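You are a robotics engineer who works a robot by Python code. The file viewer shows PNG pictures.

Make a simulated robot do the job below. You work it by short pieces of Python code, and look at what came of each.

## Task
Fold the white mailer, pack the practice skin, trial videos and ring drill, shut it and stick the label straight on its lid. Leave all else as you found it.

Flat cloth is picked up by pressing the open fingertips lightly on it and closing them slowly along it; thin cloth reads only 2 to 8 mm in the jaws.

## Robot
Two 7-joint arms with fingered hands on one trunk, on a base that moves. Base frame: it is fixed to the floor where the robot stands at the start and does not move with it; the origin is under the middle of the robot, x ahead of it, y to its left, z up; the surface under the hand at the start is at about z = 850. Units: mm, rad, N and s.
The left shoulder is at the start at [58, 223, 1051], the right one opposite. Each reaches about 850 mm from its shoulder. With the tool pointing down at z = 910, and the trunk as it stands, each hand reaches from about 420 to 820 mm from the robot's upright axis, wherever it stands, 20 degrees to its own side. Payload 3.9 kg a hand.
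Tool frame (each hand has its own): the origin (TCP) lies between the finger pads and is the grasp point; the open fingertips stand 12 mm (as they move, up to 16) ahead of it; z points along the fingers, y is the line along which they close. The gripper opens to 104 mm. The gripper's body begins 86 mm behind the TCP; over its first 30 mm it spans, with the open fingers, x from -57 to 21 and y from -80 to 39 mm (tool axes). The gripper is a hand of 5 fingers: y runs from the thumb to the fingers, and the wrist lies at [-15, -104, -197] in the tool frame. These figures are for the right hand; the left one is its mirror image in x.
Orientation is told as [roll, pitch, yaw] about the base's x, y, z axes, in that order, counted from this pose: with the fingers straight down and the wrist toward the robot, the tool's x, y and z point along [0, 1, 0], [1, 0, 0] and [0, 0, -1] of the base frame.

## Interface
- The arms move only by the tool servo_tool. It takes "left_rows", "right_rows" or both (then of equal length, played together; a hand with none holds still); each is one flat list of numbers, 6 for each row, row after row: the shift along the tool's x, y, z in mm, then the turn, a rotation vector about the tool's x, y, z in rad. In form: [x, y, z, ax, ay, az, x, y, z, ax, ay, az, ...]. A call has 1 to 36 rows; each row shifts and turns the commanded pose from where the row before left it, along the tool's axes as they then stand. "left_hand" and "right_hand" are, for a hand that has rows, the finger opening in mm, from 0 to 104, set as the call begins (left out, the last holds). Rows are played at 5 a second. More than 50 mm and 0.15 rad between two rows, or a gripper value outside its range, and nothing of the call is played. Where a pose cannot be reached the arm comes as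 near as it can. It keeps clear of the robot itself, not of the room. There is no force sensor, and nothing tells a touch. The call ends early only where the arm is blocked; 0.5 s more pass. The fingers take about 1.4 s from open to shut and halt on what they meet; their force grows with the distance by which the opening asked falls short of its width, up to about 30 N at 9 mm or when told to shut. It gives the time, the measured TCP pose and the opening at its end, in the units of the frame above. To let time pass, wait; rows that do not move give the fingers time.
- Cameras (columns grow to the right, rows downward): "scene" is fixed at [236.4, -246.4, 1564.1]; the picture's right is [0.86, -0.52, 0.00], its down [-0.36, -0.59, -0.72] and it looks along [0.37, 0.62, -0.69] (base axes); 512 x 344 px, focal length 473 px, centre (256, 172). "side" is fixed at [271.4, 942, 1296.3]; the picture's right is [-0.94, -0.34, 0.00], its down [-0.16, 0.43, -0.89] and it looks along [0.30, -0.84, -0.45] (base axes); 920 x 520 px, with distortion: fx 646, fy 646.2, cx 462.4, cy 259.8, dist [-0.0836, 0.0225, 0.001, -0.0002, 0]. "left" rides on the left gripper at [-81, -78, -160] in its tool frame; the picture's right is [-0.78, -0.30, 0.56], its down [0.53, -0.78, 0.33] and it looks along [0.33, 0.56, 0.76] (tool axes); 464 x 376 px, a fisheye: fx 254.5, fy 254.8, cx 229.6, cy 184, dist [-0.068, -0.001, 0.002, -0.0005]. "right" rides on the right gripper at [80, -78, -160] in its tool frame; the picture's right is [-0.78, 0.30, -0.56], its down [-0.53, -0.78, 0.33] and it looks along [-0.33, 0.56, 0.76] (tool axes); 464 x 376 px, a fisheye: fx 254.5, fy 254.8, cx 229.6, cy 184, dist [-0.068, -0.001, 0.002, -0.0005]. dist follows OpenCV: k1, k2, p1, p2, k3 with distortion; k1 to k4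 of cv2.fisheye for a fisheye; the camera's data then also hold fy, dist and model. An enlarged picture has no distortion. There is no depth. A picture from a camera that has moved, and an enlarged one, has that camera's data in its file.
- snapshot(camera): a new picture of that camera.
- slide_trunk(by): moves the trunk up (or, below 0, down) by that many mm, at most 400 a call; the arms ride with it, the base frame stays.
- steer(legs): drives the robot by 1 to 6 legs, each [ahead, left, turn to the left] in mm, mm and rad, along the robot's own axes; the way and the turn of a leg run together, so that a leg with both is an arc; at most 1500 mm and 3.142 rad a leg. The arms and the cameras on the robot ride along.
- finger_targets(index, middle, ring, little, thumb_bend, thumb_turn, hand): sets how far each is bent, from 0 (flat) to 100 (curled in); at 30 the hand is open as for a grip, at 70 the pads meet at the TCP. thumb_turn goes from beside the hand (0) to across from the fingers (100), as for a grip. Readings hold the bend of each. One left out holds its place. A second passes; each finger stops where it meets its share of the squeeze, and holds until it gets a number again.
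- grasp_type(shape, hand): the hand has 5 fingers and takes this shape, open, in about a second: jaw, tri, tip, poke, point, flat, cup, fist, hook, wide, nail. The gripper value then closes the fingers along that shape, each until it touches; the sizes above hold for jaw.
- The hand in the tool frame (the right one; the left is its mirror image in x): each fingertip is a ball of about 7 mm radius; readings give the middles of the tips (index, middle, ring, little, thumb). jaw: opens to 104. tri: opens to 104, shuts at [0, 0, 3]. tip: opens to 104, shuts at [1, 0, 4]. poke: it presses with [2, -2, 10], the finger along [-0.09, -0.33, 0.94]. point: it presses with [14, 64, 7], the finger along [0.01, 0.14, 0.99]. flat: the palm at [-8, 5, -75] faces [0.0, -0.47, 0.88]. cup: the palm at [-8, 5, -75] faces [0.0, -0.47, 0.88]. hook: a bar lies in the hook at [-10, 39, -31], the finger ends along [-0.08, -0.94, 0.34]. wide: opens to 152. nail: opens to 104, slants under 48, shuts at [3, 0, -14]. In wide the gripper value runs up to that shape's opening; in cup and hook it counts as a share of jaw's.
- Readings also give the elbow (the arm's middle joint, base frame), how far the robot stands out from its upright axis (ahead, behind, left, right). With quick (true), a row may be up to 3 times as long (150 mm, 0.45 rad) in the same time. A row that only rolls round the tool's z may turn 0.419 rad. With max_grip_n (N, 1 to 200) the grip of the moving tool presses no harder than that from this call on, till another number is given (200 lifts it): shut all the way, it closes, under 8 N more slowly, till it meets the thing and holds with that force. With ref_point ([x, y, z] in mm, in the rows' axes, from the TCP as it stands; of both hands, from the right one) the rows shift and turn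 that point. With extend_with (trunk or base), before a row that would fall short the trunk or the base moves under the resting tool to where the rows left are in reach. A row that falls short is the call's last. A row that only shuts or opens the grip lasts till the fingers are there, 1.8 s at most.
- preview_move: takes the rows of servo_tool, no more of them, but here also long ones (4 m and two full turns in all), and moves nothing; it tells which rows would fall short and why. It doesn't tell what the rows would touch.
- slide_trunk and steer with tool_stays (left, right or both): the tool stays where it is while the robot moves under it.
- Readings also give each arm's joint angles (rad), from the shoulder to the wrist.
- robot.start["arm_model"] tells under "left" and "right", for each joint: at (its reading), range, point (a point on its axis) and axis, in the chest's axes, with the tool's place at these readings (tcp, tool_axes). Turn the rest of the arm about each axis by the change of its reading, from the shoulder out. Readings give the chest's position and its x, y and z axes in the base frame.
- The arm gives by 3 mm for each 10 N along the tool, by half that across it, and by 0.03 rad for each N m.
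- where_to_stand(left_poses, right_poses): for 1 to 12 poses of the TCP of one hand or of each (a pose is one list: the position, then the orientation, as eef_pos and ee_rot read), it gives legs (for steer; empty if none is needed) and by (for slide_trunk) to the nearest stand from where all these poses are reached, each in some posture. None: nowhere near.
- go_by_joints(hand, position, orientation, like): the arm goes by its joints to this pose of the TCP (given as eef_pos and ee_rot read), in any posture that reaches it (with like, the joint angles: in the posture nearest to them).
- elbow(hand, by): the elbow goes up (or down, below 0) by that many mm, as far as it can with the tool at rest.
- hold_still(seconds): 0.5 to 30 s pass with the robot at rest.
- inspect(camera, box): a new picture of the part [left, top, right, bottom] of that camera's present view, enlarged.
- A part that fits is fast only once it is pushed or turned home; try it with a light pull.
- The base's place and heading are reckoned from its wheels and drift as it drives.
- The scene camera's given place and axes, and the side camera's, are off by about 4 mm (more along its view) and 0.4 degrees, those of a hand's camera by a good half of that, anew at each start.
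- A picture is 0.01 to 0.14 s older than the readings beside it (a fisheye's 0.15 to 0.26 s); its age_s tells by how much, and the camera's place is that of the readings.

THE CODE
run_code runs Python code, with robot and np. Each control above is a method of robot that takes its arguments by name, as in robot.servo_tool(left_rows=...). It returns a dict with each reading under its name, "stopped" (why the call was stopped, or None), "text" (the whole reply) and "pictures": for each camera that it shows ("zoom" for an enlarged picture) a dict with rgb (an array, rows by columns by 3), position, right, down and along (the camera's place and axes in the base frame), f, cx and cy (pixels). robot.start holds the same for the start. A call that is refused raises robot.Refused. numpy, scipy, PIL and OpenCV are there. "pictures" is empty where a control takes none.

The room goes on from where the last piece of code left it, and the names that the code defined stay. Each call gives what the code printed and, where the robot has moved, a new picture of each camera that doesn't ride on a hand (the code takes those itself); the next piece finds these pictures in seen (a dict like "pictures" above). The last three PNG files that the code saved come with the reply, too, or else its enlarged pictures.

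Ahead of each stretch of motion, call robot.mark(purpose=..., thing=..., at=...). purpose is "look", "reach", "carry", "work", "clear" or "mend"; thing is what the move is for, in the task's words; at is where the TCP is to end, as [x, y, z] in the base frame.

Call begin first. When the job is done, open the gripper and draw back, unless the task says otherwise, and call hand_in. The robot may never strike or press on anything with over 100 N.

Request:
begin()

```text
The code runs in /workdir/runs/start0.
t: 0.0
left_eef_pos: [421.5, 430.3, 963.4]
left_ee_rot: [-0.001, 0.002, 0.001]
left_width: 103.3
left_shape: jaw
left_bend: [30.0, 30.0, 30.0, 30.0, 30.0, 97.0]
left_fingertips: [[-5.6, 57.8, 2.9], [10.7, 58.9, 4.2], [27.9, 60.2, -0.3], [42.7, 57.7, -18.9], [0.3, -59.3, 1.6]]
left_joint angles: [0.536, 1.201, 0.314, 2.073, 1.262, -1.752, 0.365]
left_elbow: [115.9, 528.7, 951.6]
right_eef_pos: [436.4, -4.0, 965.3]
right_ee_rot: [-0.002, 0.001, 0.001]
right_width: 103.7
right_shape: jaw
right_bend: [30.0, 30.0, 30.0, 30.0, 30.0, 97.0]
right_fingertips: [[5.5, 58.3, 3.5], [-11.3, 58.7, 4.3], [-27.8, 58.4, -0.1], [-43.1, 56.8, -19.9], [0.4, -58.7, 1.8]]
right_joint angles: [1.81, 0.318, -1.251, 2.061, -2.018, 1.909, -1.566]
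right_elbow: [372.5, -308.6, 1079.2]
trunk travel left (down, up): [-175.0, 216.0]
robot x, y, heading: [2.0, -1.2, 0.001]
stands out: [513.0, 424.0, 606.0, 371.0]
chest position: [20.1, 1.3, 1055.3]
chest axes: [[0.9858, -0.0003, -0.1679], [0.0, 1.0, -0.0018], [0.1679, 0.0018, 0.9858]]
at 0 s; pictures: scene, side
```

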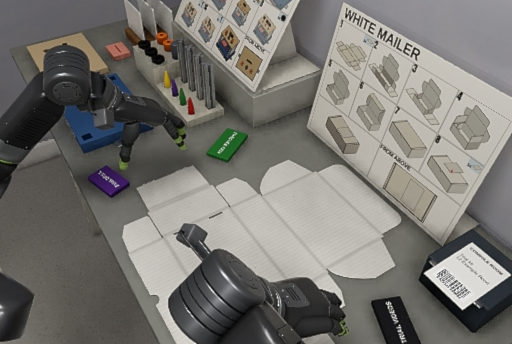

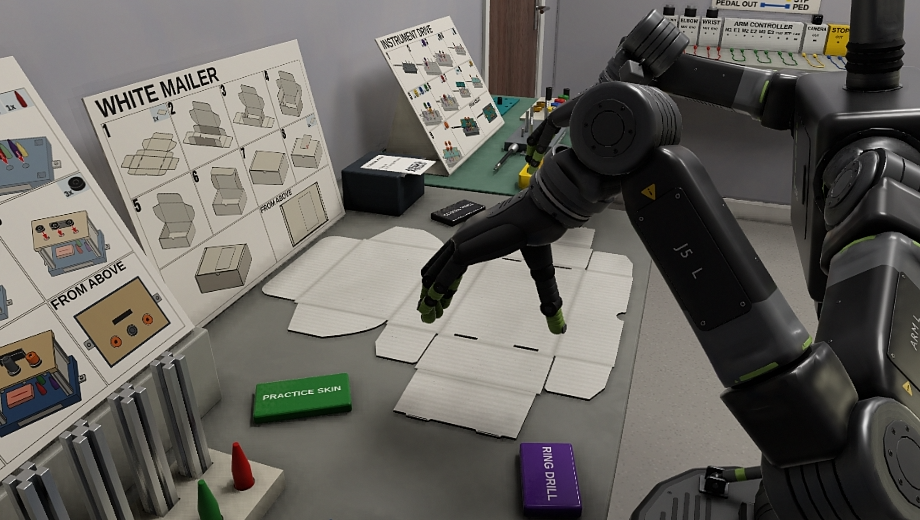

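```python
from PIL import Image
import cv2, json
print(robot.start.keys())
def save(p,name,scale=1):
    im=Image.fromarray(np.asarray(p['rgb']).astype(np.uint8))
    if scale!=1: im=im.resize((int(im.width*scale),int(im.height*scale)),Image.LANCZOS)
    im.save(name)
r=robot.inspect(camera='side',box=[80,35,350,320]); save(r['pictures']['zoom'],'a.png'); print(r['pictures']['zoom']['rgb'].shape)
r=robot.inspect(camera='scene',box=[300,0,512,240]); save(r['pictures']['zoom'],'b.png'); print(r['pictures']['zoom']['rgb'].shape)
print({k:v for k,v in r['pictures']['zoom'].items() if k!='rgb'})
print(r['text'])
print(robot.start['arm_model'])
```

```text
dict_keys(['stopped', 'text', 't', 'left_eef_pos', 'left_ee_rot', 'left_width', 'left_shape', 'left_bend', 'left_fingertips', 'left_joint angles', 'left_elbow', 'right_eef_pos', 'right_ee_rot', 'right_width', 'right_shape', 'right_bend', 'right_fingertips', 'right_joint angles', 'right_elbow', 'trunk travel left (down, up)', 'robot x, y, heading', 'stands out', 'chest position', 'chest axes', 'pictures', 'arm_model'])
(518, 920, 3)
(344, 512, 3)
{'position': array([ 236.4, -246.4, 1564.1]), 'right': array([ 0.8552, -0.5184,  0.    ]), 'down': array([-0.3596, -0.5932, -0.7203]), 'along': array([ 0.3734,  0.616 , -0.6937]), 'f': 677.3, 'cx': 145.1, 'cy': 246.5, 'age_s': 0.059}
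1.43 times; it has an f, cx and cy of its own
{'left': {'at': [0.53529, 1.20044, 0.31346, 2.07293, 1.2624, -1.75283, 0.36408], 'range': [[-1.15192, 2.96706], [-0.40143, 2.56563], [-2.56563, 2.56563], [0.03491, 2.51327], [-2.86234, 2.86234], [-2.00713, 2.00713], [-3.00197, 3.00197]], 'point': [[38.4, 151.6, 0.7], [38.4, 221.1, 0.8], [56.6, 312.8, -29.6], [112.4, 528.9, -85.9], [170.3, 512.3, -7.6], [272.9, 439.9, 155.3], [313.0, 440.0, 117.5]], 'axis': [[0.0003, -1.0, -0.0018], [0.8595, -0.0007, 0.5112], [-0.1848, -0.9328, 0.3094], [0.7184, -0.343, -0.6051], [-0.4989, 0.352, -0.7919], [-0.2438, -0.9339, -0.2615], [-0.7276, -0.0022, 0.686]], 'slides': [False, False, False, False, False, False, False], 'tcp': [409.1, 425.4, -21.7], 'tool_axes': [[-0.0005, 1.0, 0.0027], [0.9858, 0.0001, 0.1682], [0.1682, 0.0027, -0.9858]]}, 'right': {'at': [1.80973, 0.31817, -1.25158, 2.06141, -2.01708, 1.90974, -1.56486], 'range': [[-1.15192, 2.96706], [-0.40143, 2.56563], [-2.56563, 2.56563], [0.03491, 2.51327], [-2.86234, 2.86234], [-2.00713, 2.00713], [-3.00197, 3.00197]], 'point': [[38.5, -155.5, 0.2], [38.6, -225.0, 0.0], [129.2, -255.7, 22.2], [345.1, -309.5, 81.4], [339.5, -215.3, 110.9], [288.9, -21.6, 157.4], [328.9, -21.4, 119.7]], 'axis': [[0.0003, -1.0, -0.0018], [0.2379, 0.0018, -0.9713], [0.9226, -0.313, 0.2254], [-0.3212, -0.2998, 0.8983], [-0.2462, 0.9424, 0.2265], [-0.6863, -0.0045, -0.7273], [0.7273, 0.0022, -0.6863]], 'slides': [False, False, False, False, False, False, False], 'tcp': [425.0, -6.0, -19.4], 'tool_axes': [[-0.0006, 1.0, 0.0025], [0.9858, 0.0002, 0.1679], [0.1679, 0.0025, -0.9858]]}}
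at 0 s; pictures: a.png, b.png
```

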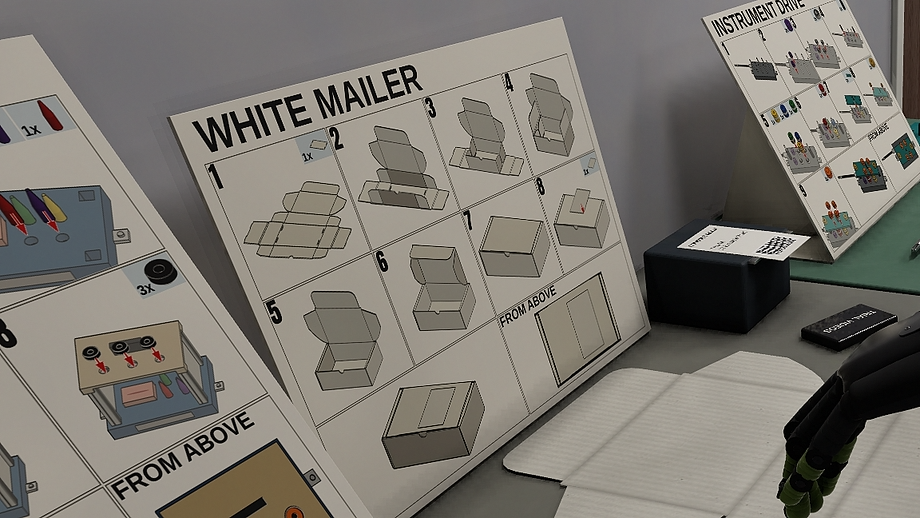

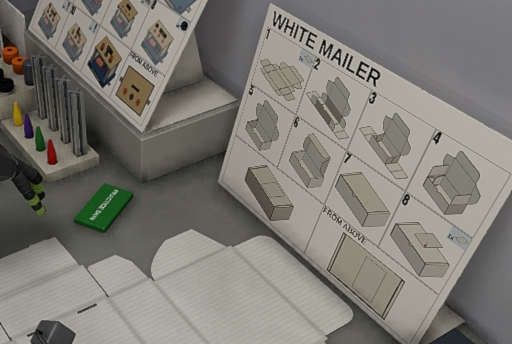

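```python
def zoom(cam,box,name,scale=1):
    r=robot.inspect(camera=cam,box=box); p=r['pictures']['zoom']; save(p,name,scale); return p
zoom('side',[100,90,240,185],'a.png',1.3)
zoom('side',[195,55,335,190],'b.png',1.3)
zoom('side',[135,160,335,300],'c.png',1.3)
```

```text
at 0 s; pictures: a.png, b.png, c.png
```

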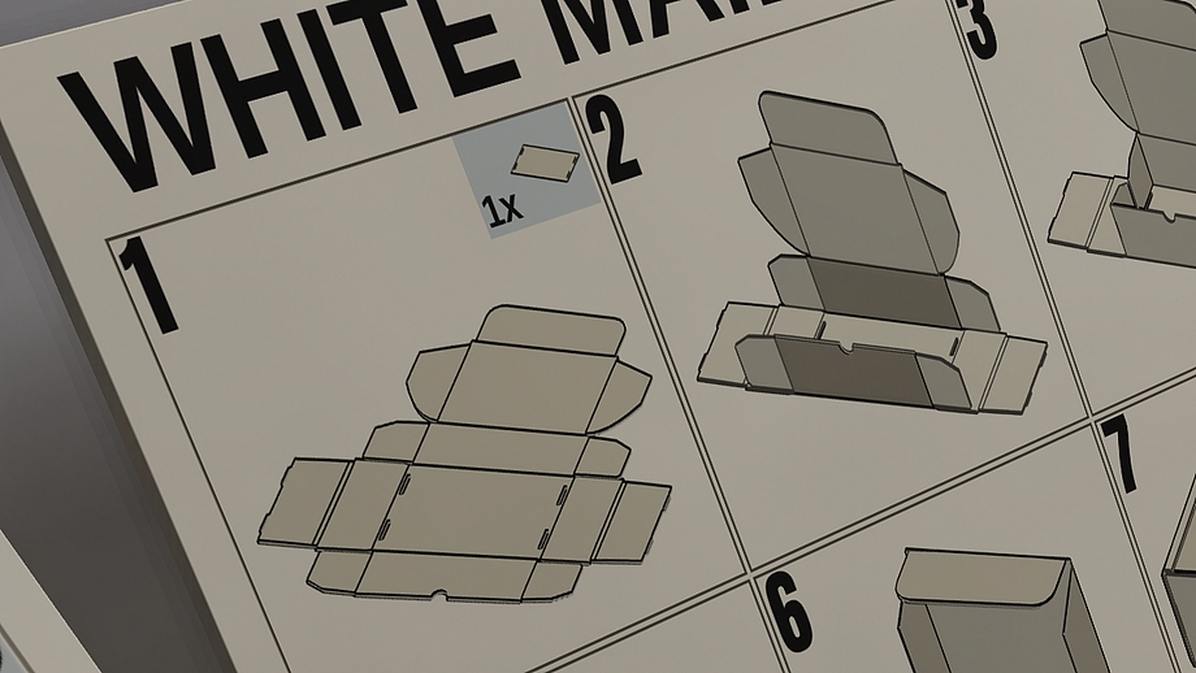

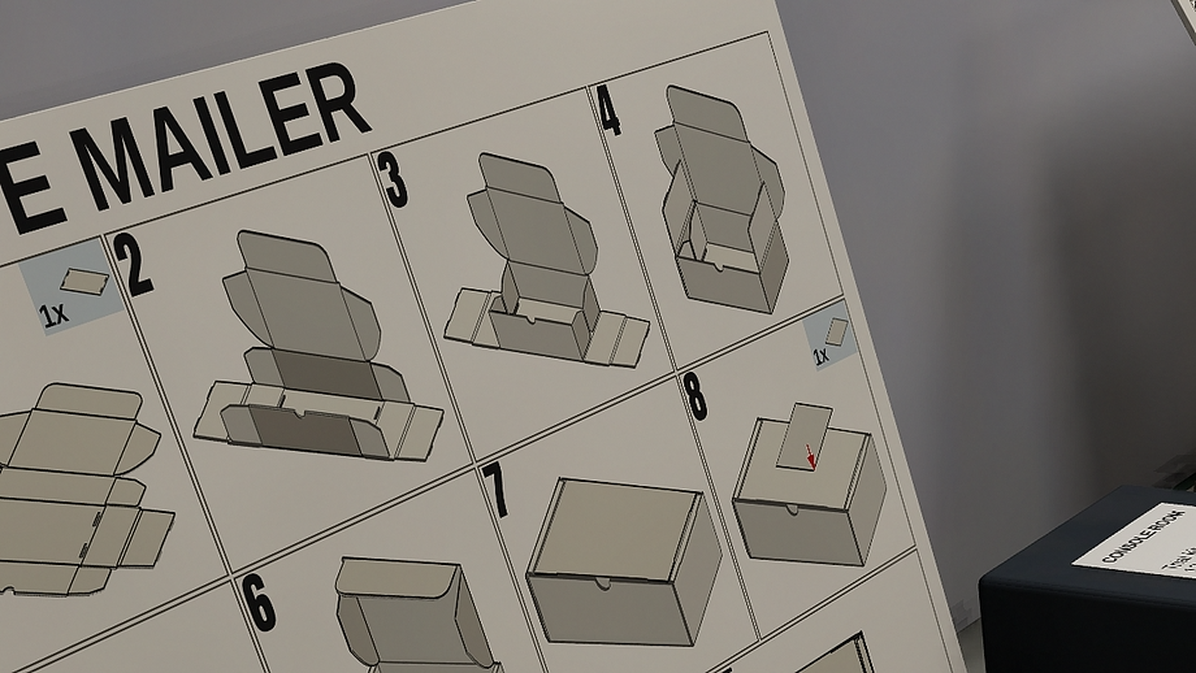

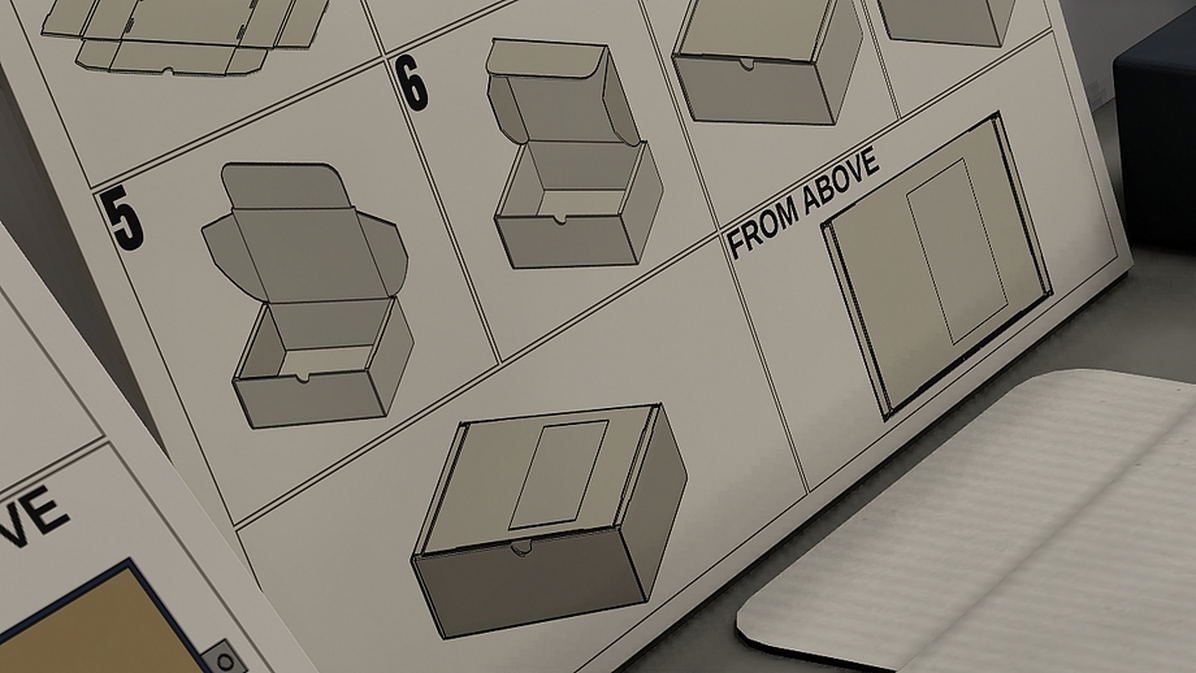

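```python
S0={}
for c in ['left','right','scene','side']:
    r=robot.snapshot(camera=c); S0[c]=r['pictures'][c]
    print(c,{k:v for k,v in S0[c].items() if k!='rgb'})
save(S0['left'],'a.png',2); save(S0['right'],'b.png',2)
Z1=zoom('side',[250,195,660,450],'c.png',1.5)
```

```text
left {'position': array([ 342.6,  348.5, 1124.5]), 'right': array([-0.2969, -0.7761, -0.5564]), 'down': array([-0.7769,  0.5351, -0.3319]), 'along': array([ 0.5553,  0.3337, -0.7617]), 'f': 254.5, 'cx': 229.6, 'cy': 184.0, 'fy': 254.8, 'dist': array([-0.068 , -0.001 ,  0.002 , -0.0005]), 'model': 'fisheye', 'age_s': 0.206}
right {'position': array([ 358. ,   78.7, 1125.5]), 'right': array([ 0.2966, -0.7761,  0.5566]), 'down': array([-0.7773, -0.5347, -0.3315]), 'along': array([ 0.5548, -0.3343, -0.7618]), 'f': 254.5, 'cx': 229.6, 'cy': 184.0, 'fy': 254.8, 'dist': array([-0.068 , -0.001 ,  0.002 , -0.0005]), 'model': 'fisheye', 'age_s': 0.173}
scene {'position': array([ 236.4, -246.4, 1564.1]), 'right': array([ 0.8552, -0.5184,  0.    ]), 'down': array([-0.3596, -0.5932, -0.7203]), 'along': array([ 0.3734,  0.616 , -0.6937]), 'f': 472.6, 'cx': 256.0, 'cy': 172.0, 'age_s': 0.059}
side {'position': array([ 271.4,  942. , 1296.3]), 'right': array([-0.9399, -0.3414,  0.    ]), 'down': array([-0.1553,  0.4276, -0.8905]), 'along': array([ 0.304 , -0.837 , -0.4549]), 'f': 646.0, 'cx': 462.4, 'cy': 259.8, 'fy': 646.2, 'dist': array([-0.0836,  0.0225,  0.001 , -0.0002,  0.    ]), 'model': 'radial', 'age_s': 0.07}
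at 0 s; pictures: a.png, b.png, c.png
```

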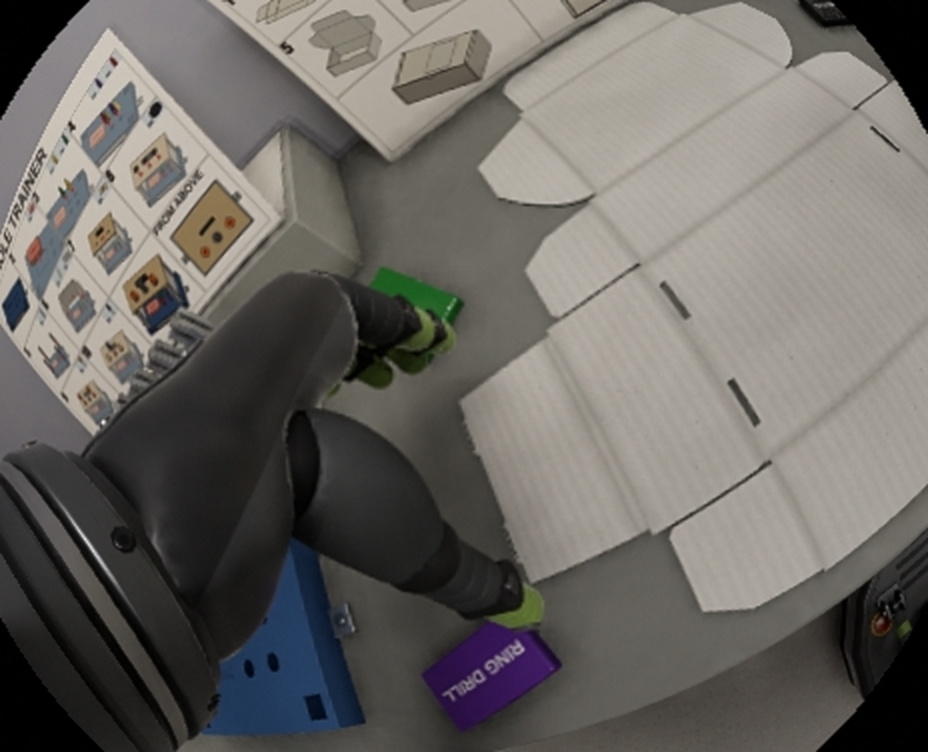

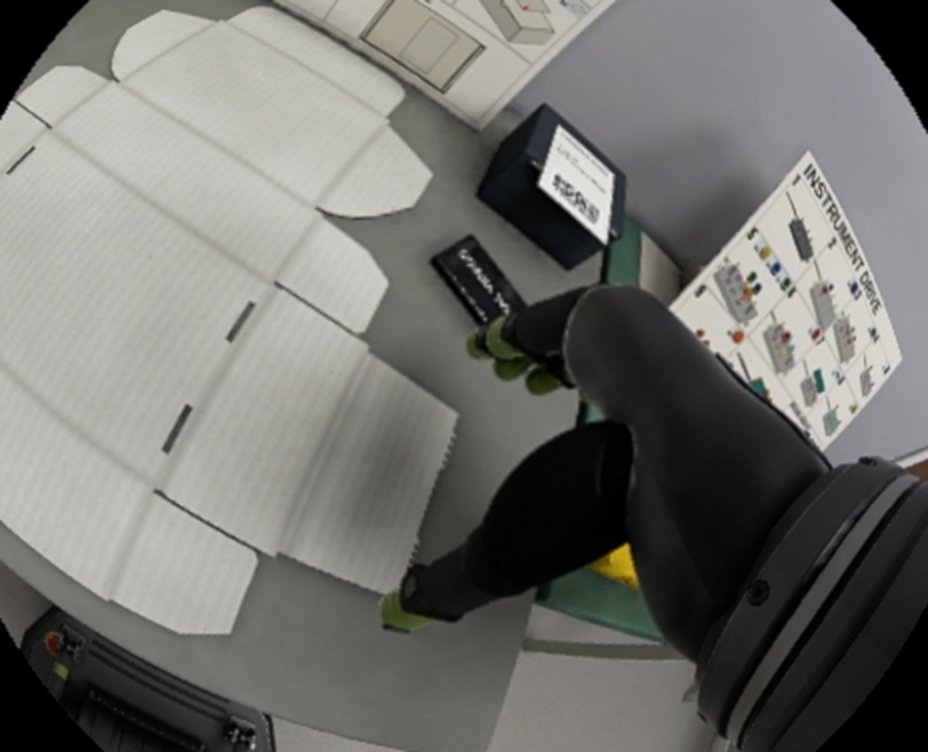

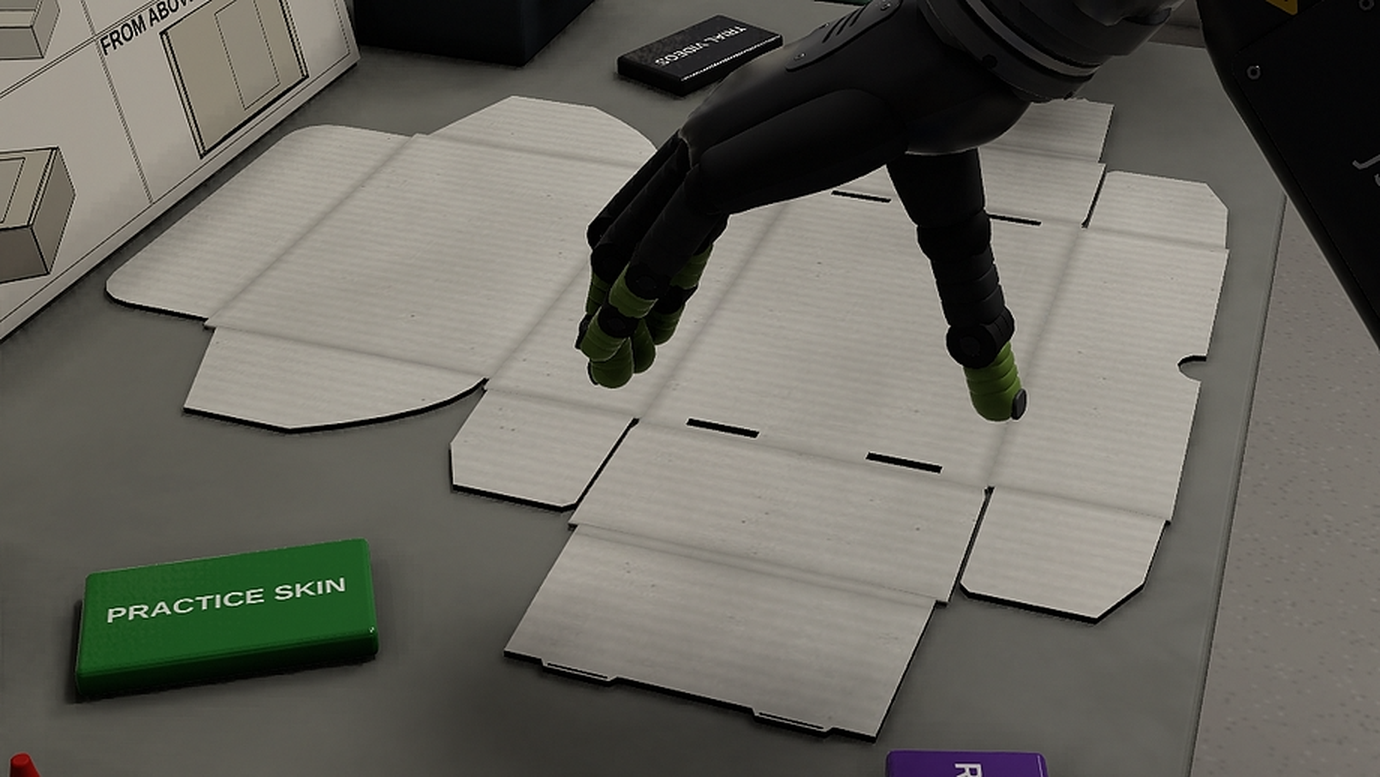

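```python
from scipy.spatial.transform import Rotation as Rot
def camR(p): return np.array([p['right'],p['down'],p['along']],float)
def proj(p,X):
    X=np.asarray(X,float); sh=X.shape[:-1]; X=X.reshape(-1,3)
    c=(X-np.array(p['position']))@camR(p).T
    x=c[:,0]/c[:,2]; y=c[:,1]/c[:,2]
    m=p.get('model'); fy=p.get('fy',p['f'])
    if m=='fisheye':
        r=np.hypot(c[:,0],c[:,1])+1e-12; th=np.arctan2(r,c[:,2]); k=p['dist']
        td=th*(1+k[0]*th**2+k[1]*th**4+k[2]*th**6+k[3]*th**8)
        x=c[:,0]/r*td; y=c[:,1]/r*td
    elif m=='radial':
        k1,k2,p1,p2,k3=p['dist']; r2=x*x+y*y; g=1+k1*r2+k2*r2**2+k3*r2**3
        x,y=x*g+2*p1*x*y+p2*(r2+2*x*x), y*g+p1*(r2+2*y*y)+2*p2*x*y
    uv=np.stack([x*p['f']+p['cx'],y*fy+p['cy']],-1)
    if m!='fisheye': uv[c[:,2]<=0]=-1e5
    return uv.reshape(sh+(2,))
def ray(p,uv):
    uv=np.asarray(uv,float).reshape(-1,2); fy=p.get('fy',p['f']); m=p.get('model')
    x=(uv[:,0]-p['cx'])/p['f']; y=(uv[:,1]-p['cy'])/fy
    if m=='fisheye':
        td=np.hypot(x,y)+1e-12; th=td.copy(); k=p['dist']
        for _ in range(30): th=td/(1+k[0]*th**2+k[1]*th**4+k[2]*th**6+k[3]*th**8)
        d=np.stack([x/td*np.sin(th),y/td*np.sin(th),np.cos(th)],-1)
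    else:
        if m=='radial':
            K=np.array([[p['f'],0,p['cx']],[0,fy,p['cy']],[0,0,1]])
            q=cv2.undistortPoints(uv.reshape(-1,1,2),K,np.array(p['dist'])).reshape(-1,2); x,y=q[:,0],q[:,1]
        d=np.stack([x,y,np.ones_like(x)],-1)
    d=d@camR(p); return d/np.linalg.norm(d,axis=1,keepdims=True)
def onz(p,uv,z):
    d=ray(p,uv); o=np.array(p['position']); t=(z-o[2])/d[:,2]; return o+d*t[:,None]
def tri(obs):
    A=np.zeros((3,3)); b=np.zeros(3); L=[]
    for p,uv in obs:
        d=ray(p,uv)[0]; o=np.array(p['position']); M=np.eye(3)-np.outer(d,d); A+=M; b+=M@o; L.append((M,o))
    X=np.linalg.solve(A,b); return X,[round(float(np.linalg.norm(M@(X-o))),1) for M,o in L]
def ortho(p,z,xr=(280,900),yr=(-150,600),s=1.6,grid=50):
    # image: up=+x, left=+y
    H=int((xr[1]-xr[0])*s); W=int((yr[1]-yr[0])*s)
    xs=xr[1]-np.arange(H)/s; ys=yr[1]-np.arange(W)/s
    X=np.stack([np.repeat(xs[:,None],W,1),np.repeat(ys[None],H,0),np.full((H,W),float(z))],-1)
    uv=proj(p,X).astype(np.float32)
    im=cv2.remap(np.asarray(p['rgb']).astype(np.uint8),uv[...,0]-.5,uv[...,1]-.5,cv2.INTER_CUBIC)
    if grid:
        ov=im.copy()
        for x in range(int(np.ceil(xr[0]/grid)*grid),int(xr[1]),grid):
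            r=int(round((xr[1]-x)*s)); cv2.line(ov,(0,r),(W,r),(255,0,0),1); cv2.putText(im,str(x),(2,r-2),0,.45,(255,255,0),1);cv2.putText(ov,str(x),(2,r-2),0,.45,(255,255,0),1)
        for y in range(int(np.ceil(yr[0]/grid)*grid),int(yr[1]),grid):
            c=int(round((yr[1]-y)*s)); cv2.line(ov,(c,0),(c,H),(255,0,0),1); cv2.putText(im,str(y),(c+2,12),0,.45,(255,255,0),1);cv2.putText(ov,str(y),(c+2,12),0,.45,(255,255,0),1)
        im=cv2.addWeighted(im,.7,ov,.3,0)
    return im
def sv(im,name): Image.fromarray(im).save(name)
sv(ortho(S0['left'],853),'a.png'); sv(ortho(S0['right'],853),'b.png'); sv(ortho(S0['scene'],853,yr=(-200,600)),'c.png')
```

```text
at 0 s; pictures: a.png, b.png, c.png
```

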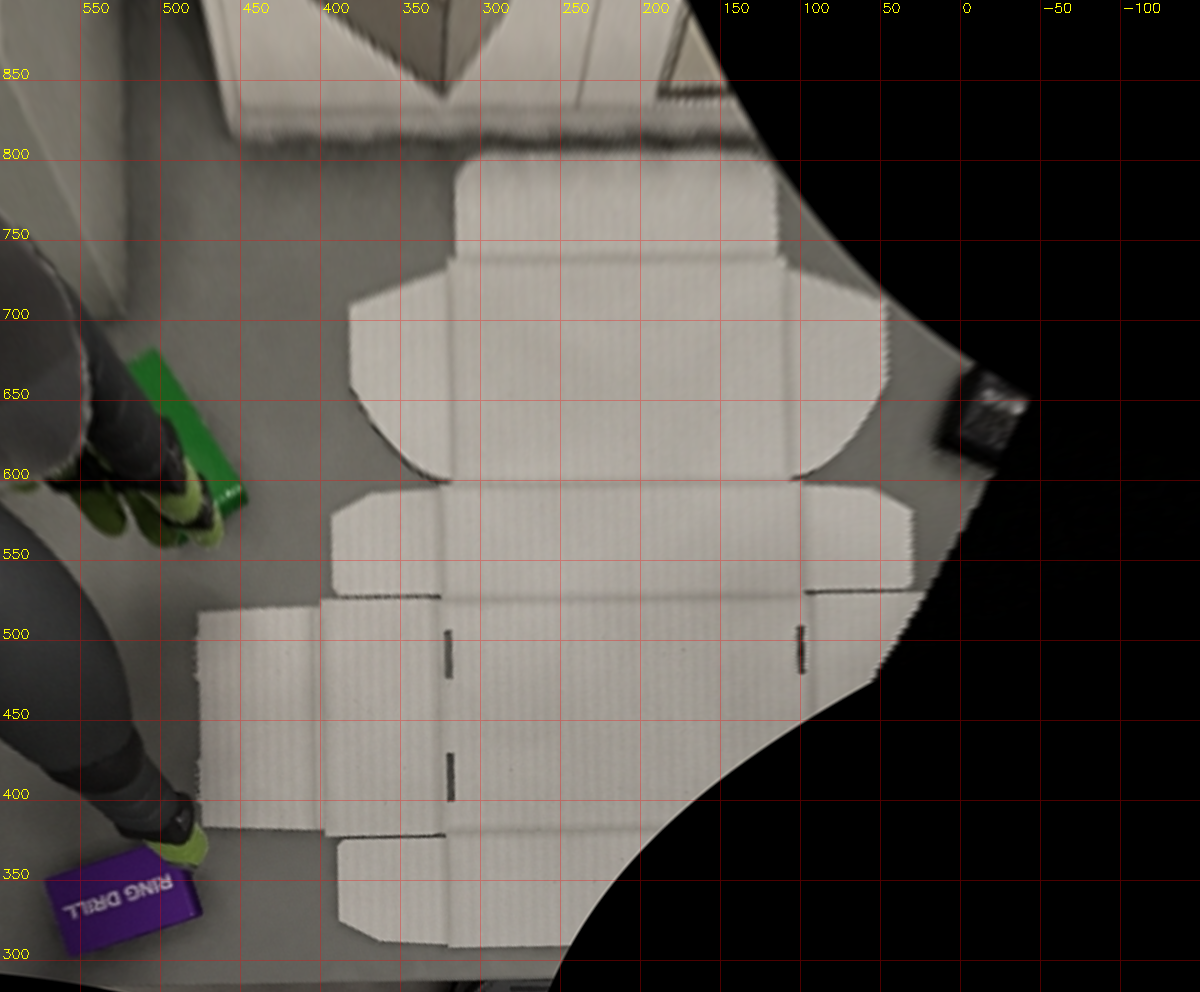

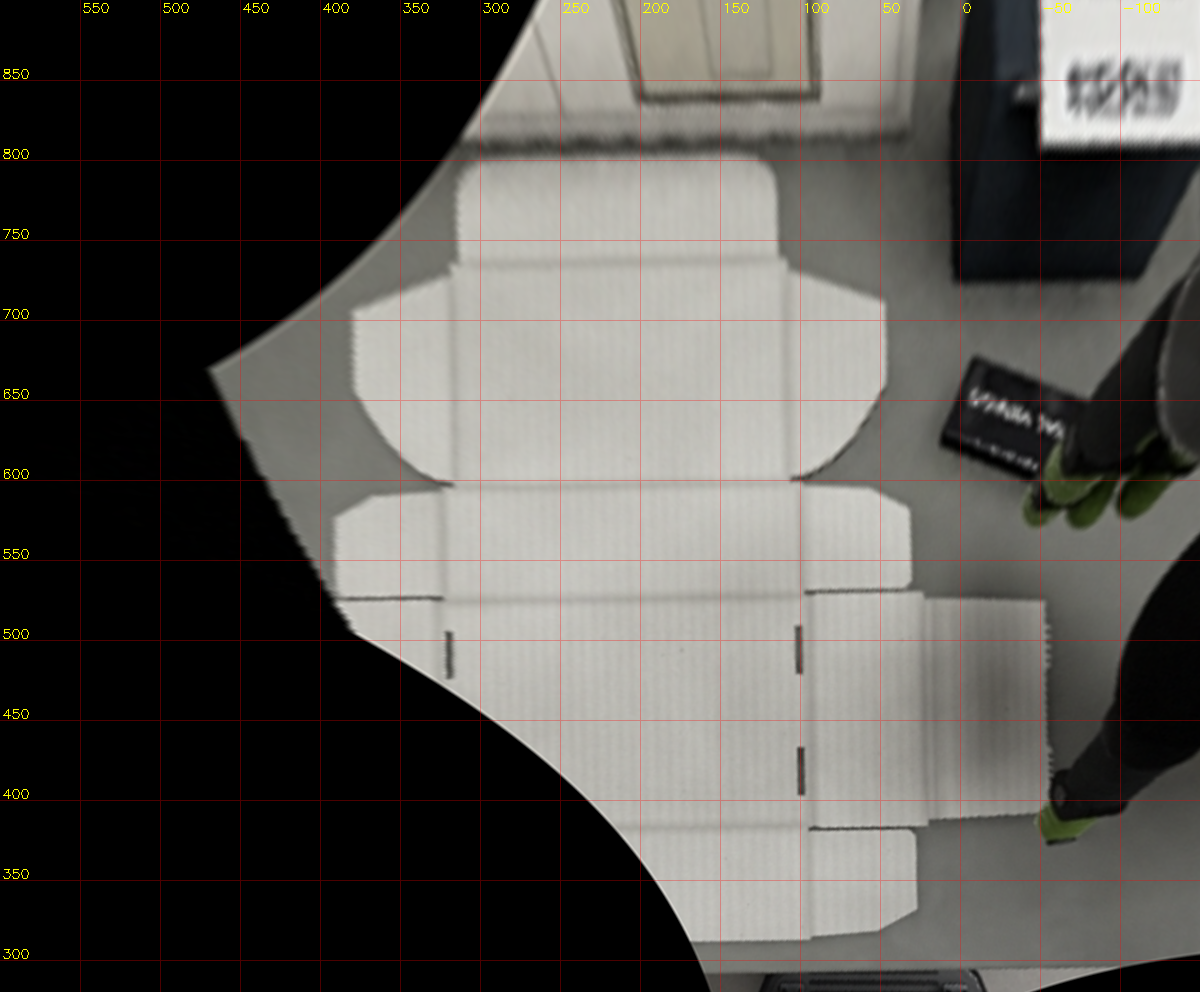

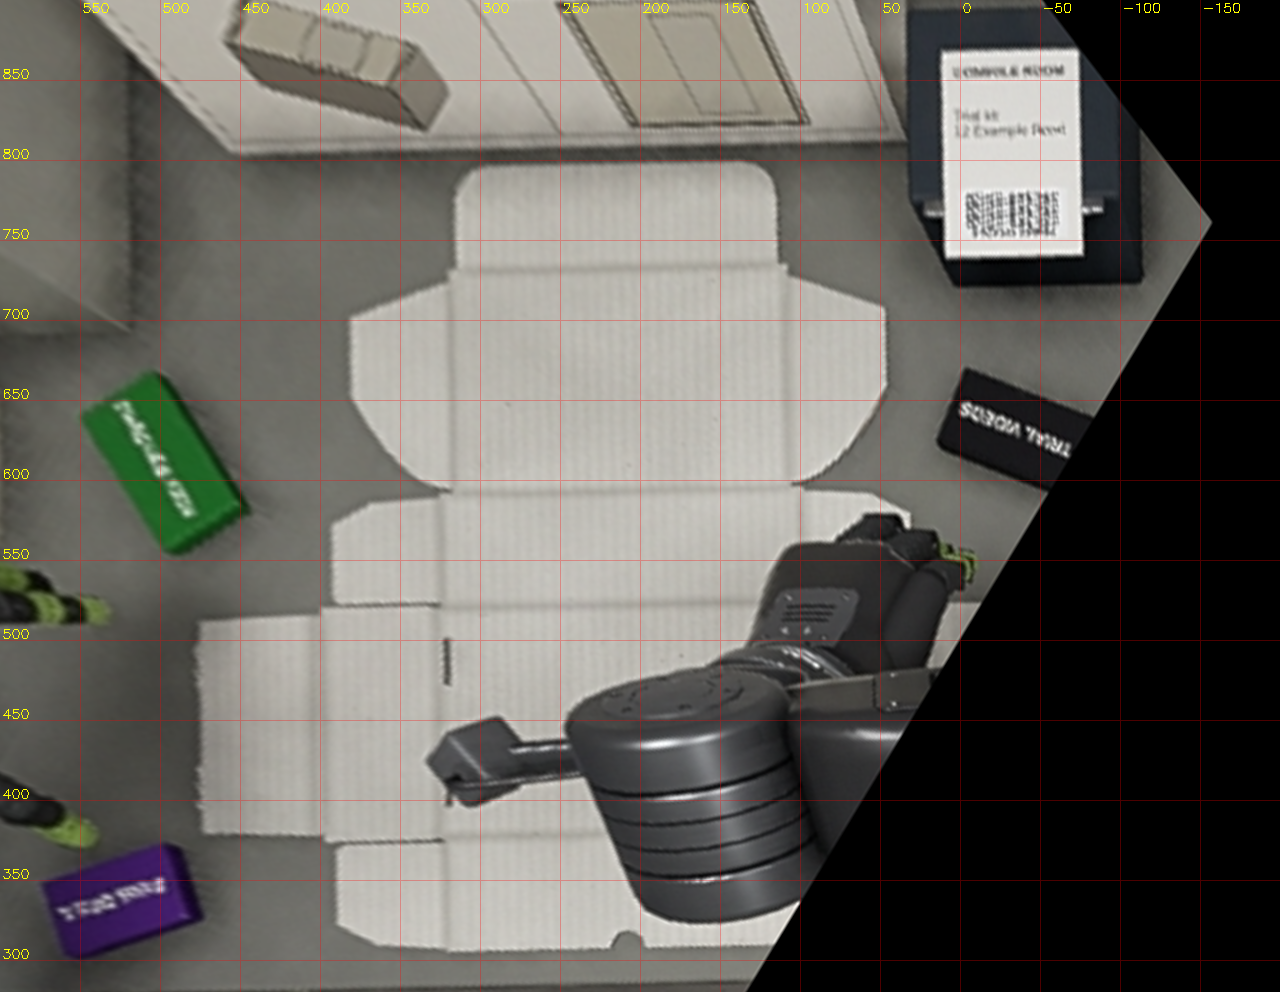

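```python
Za=zoom('side',[380,340,620,445],'a.png',1.5)
Zb=zoom('side',[250,250,450,370],'b.png',1.5)
Zc=zoom('side',[400,150,600,345],'c.png',1.5)
```

```text
at 0 s; pictures: a.png, b.png, c.png
```

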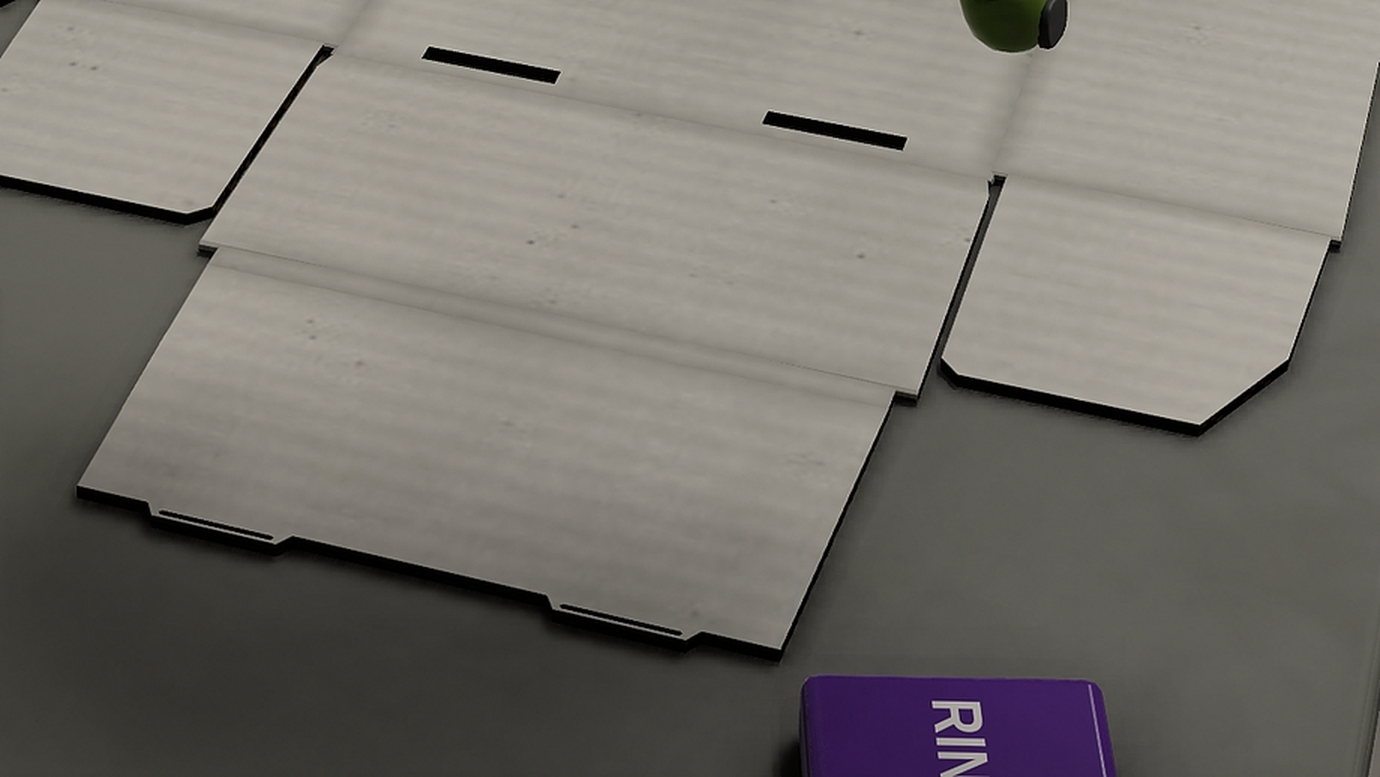

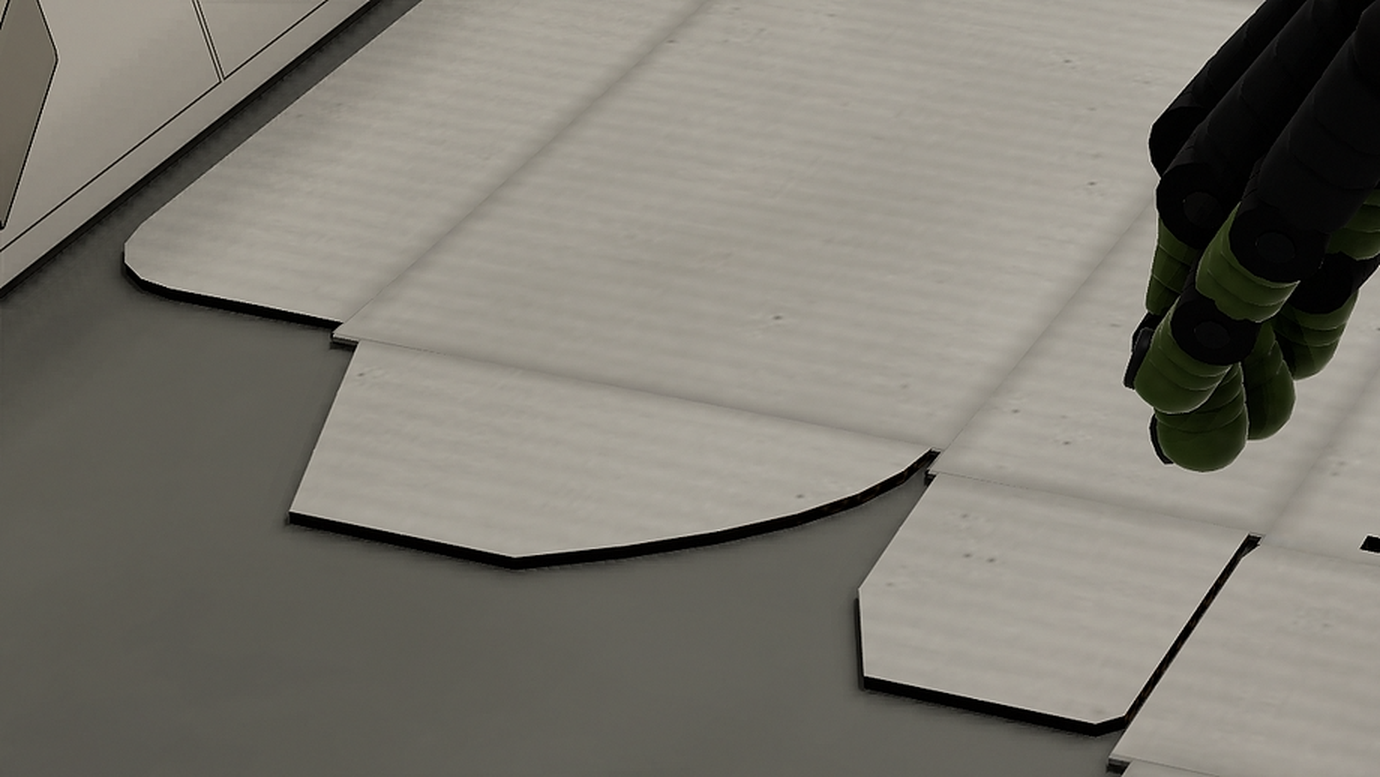

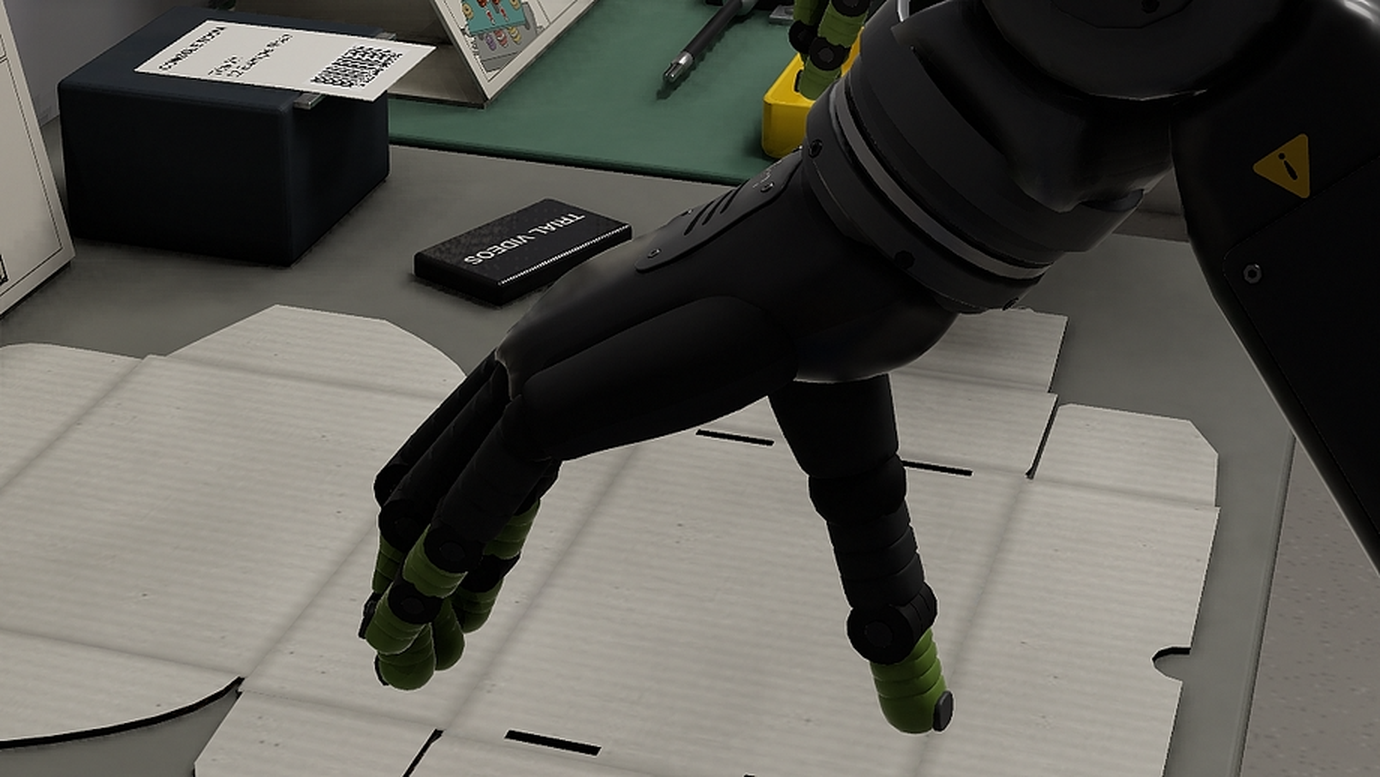

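```python
def boxfor(p,X,pad=4):
    uv=proj(p,np.array(X,float)); h,w=p['rgb'].shape[:2]
    return [int(max(0,uv[:,0].min()-pad)),int(max(0,uv[:,1].min()-pad)),int(min(w,uv[:,0].max()+pad)),int(min(h,uv[:,1].max()+pad))]
def rect(xr,yr,z=853): return [[x,y,z] for x in xr for y in yr]
def zo(cam,xr,yr,z=853,s=4,grid=10,base=None):
    b=boxfor((base or S0)[cam],rect(xr,yr,z)); p=robot.inspect(camera=cam,box=b)['pictures']['zoom']
    return p,ortho(p,z,xr,yr,s,grid)
p1,i1=zo('left',(300,540),(290,490),s=4,grid=20)
p2,i2=zo('right',(300,540),(-70,130),s=4,grid=20)
p3,i3=zo('side',(300,540),(290,490),s=4,grid=20)
sv(i1,'a.png');sv(i2,'b.png');sv(i3,'c.png')
```

```text
at 0 s; pictures: a.png, b.png, c.png
```

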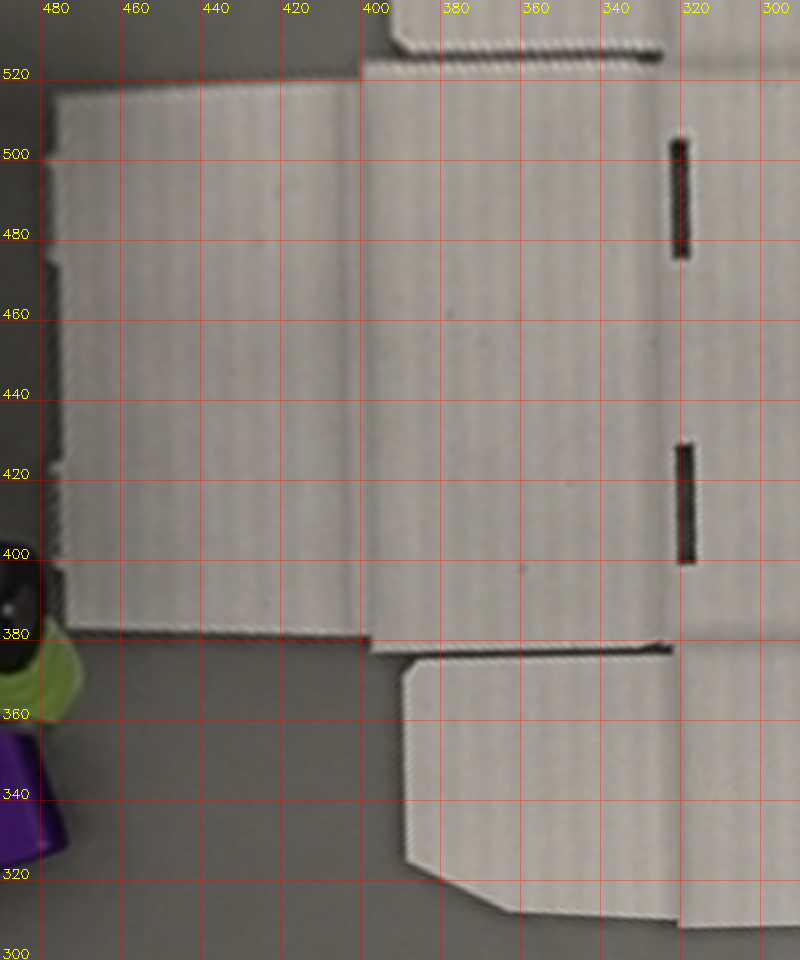

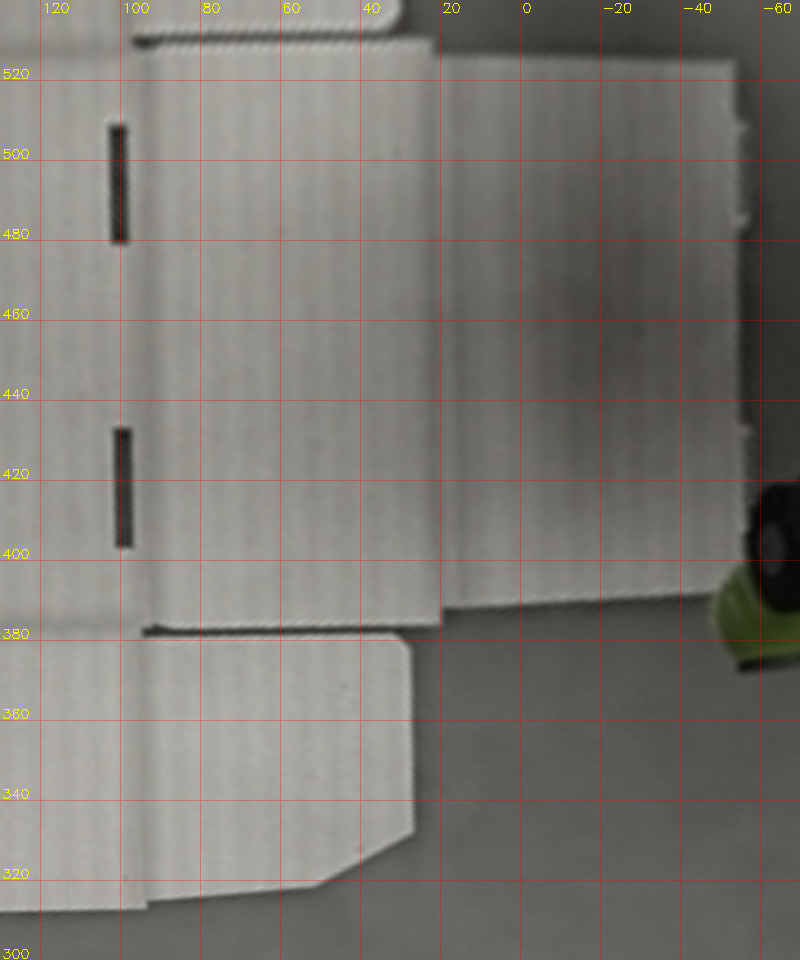

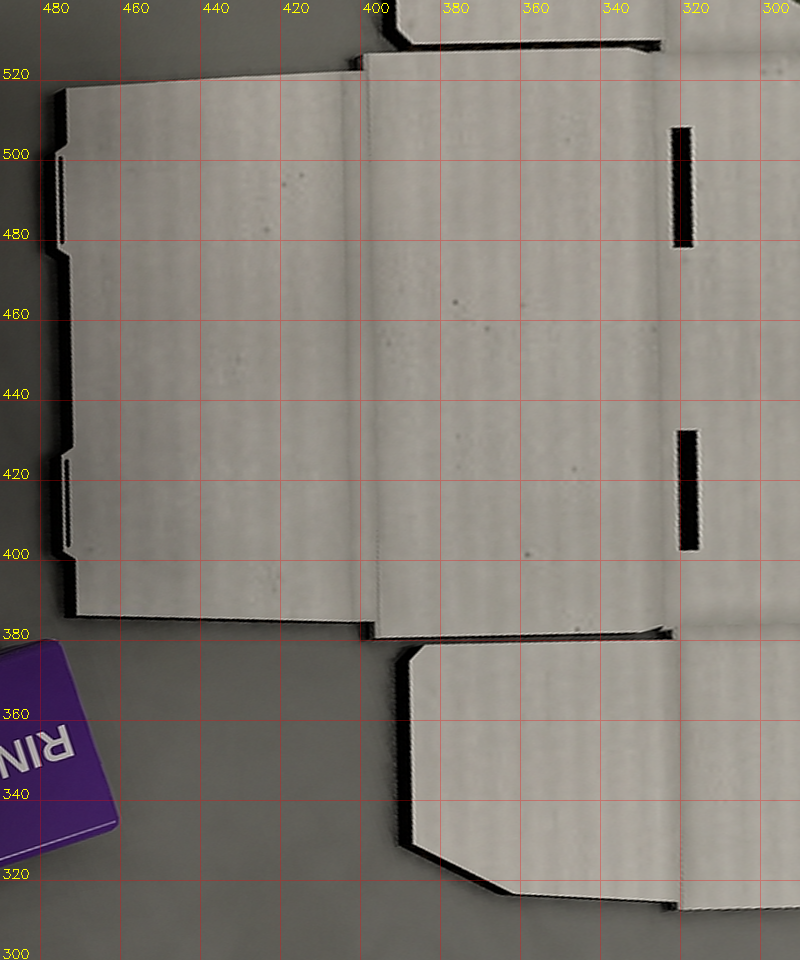

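```python
Ha=zoom('side',[405,255,475,330],'a.png',1.5)
Hb=zoom('side',[505,235,595,340],'b.png',1.5)
Hc=zoom('scene',[90,80,200,180],'c.png',2.5)
```

```text
at 0 s; pictures: a.png, b.png, c.png
```

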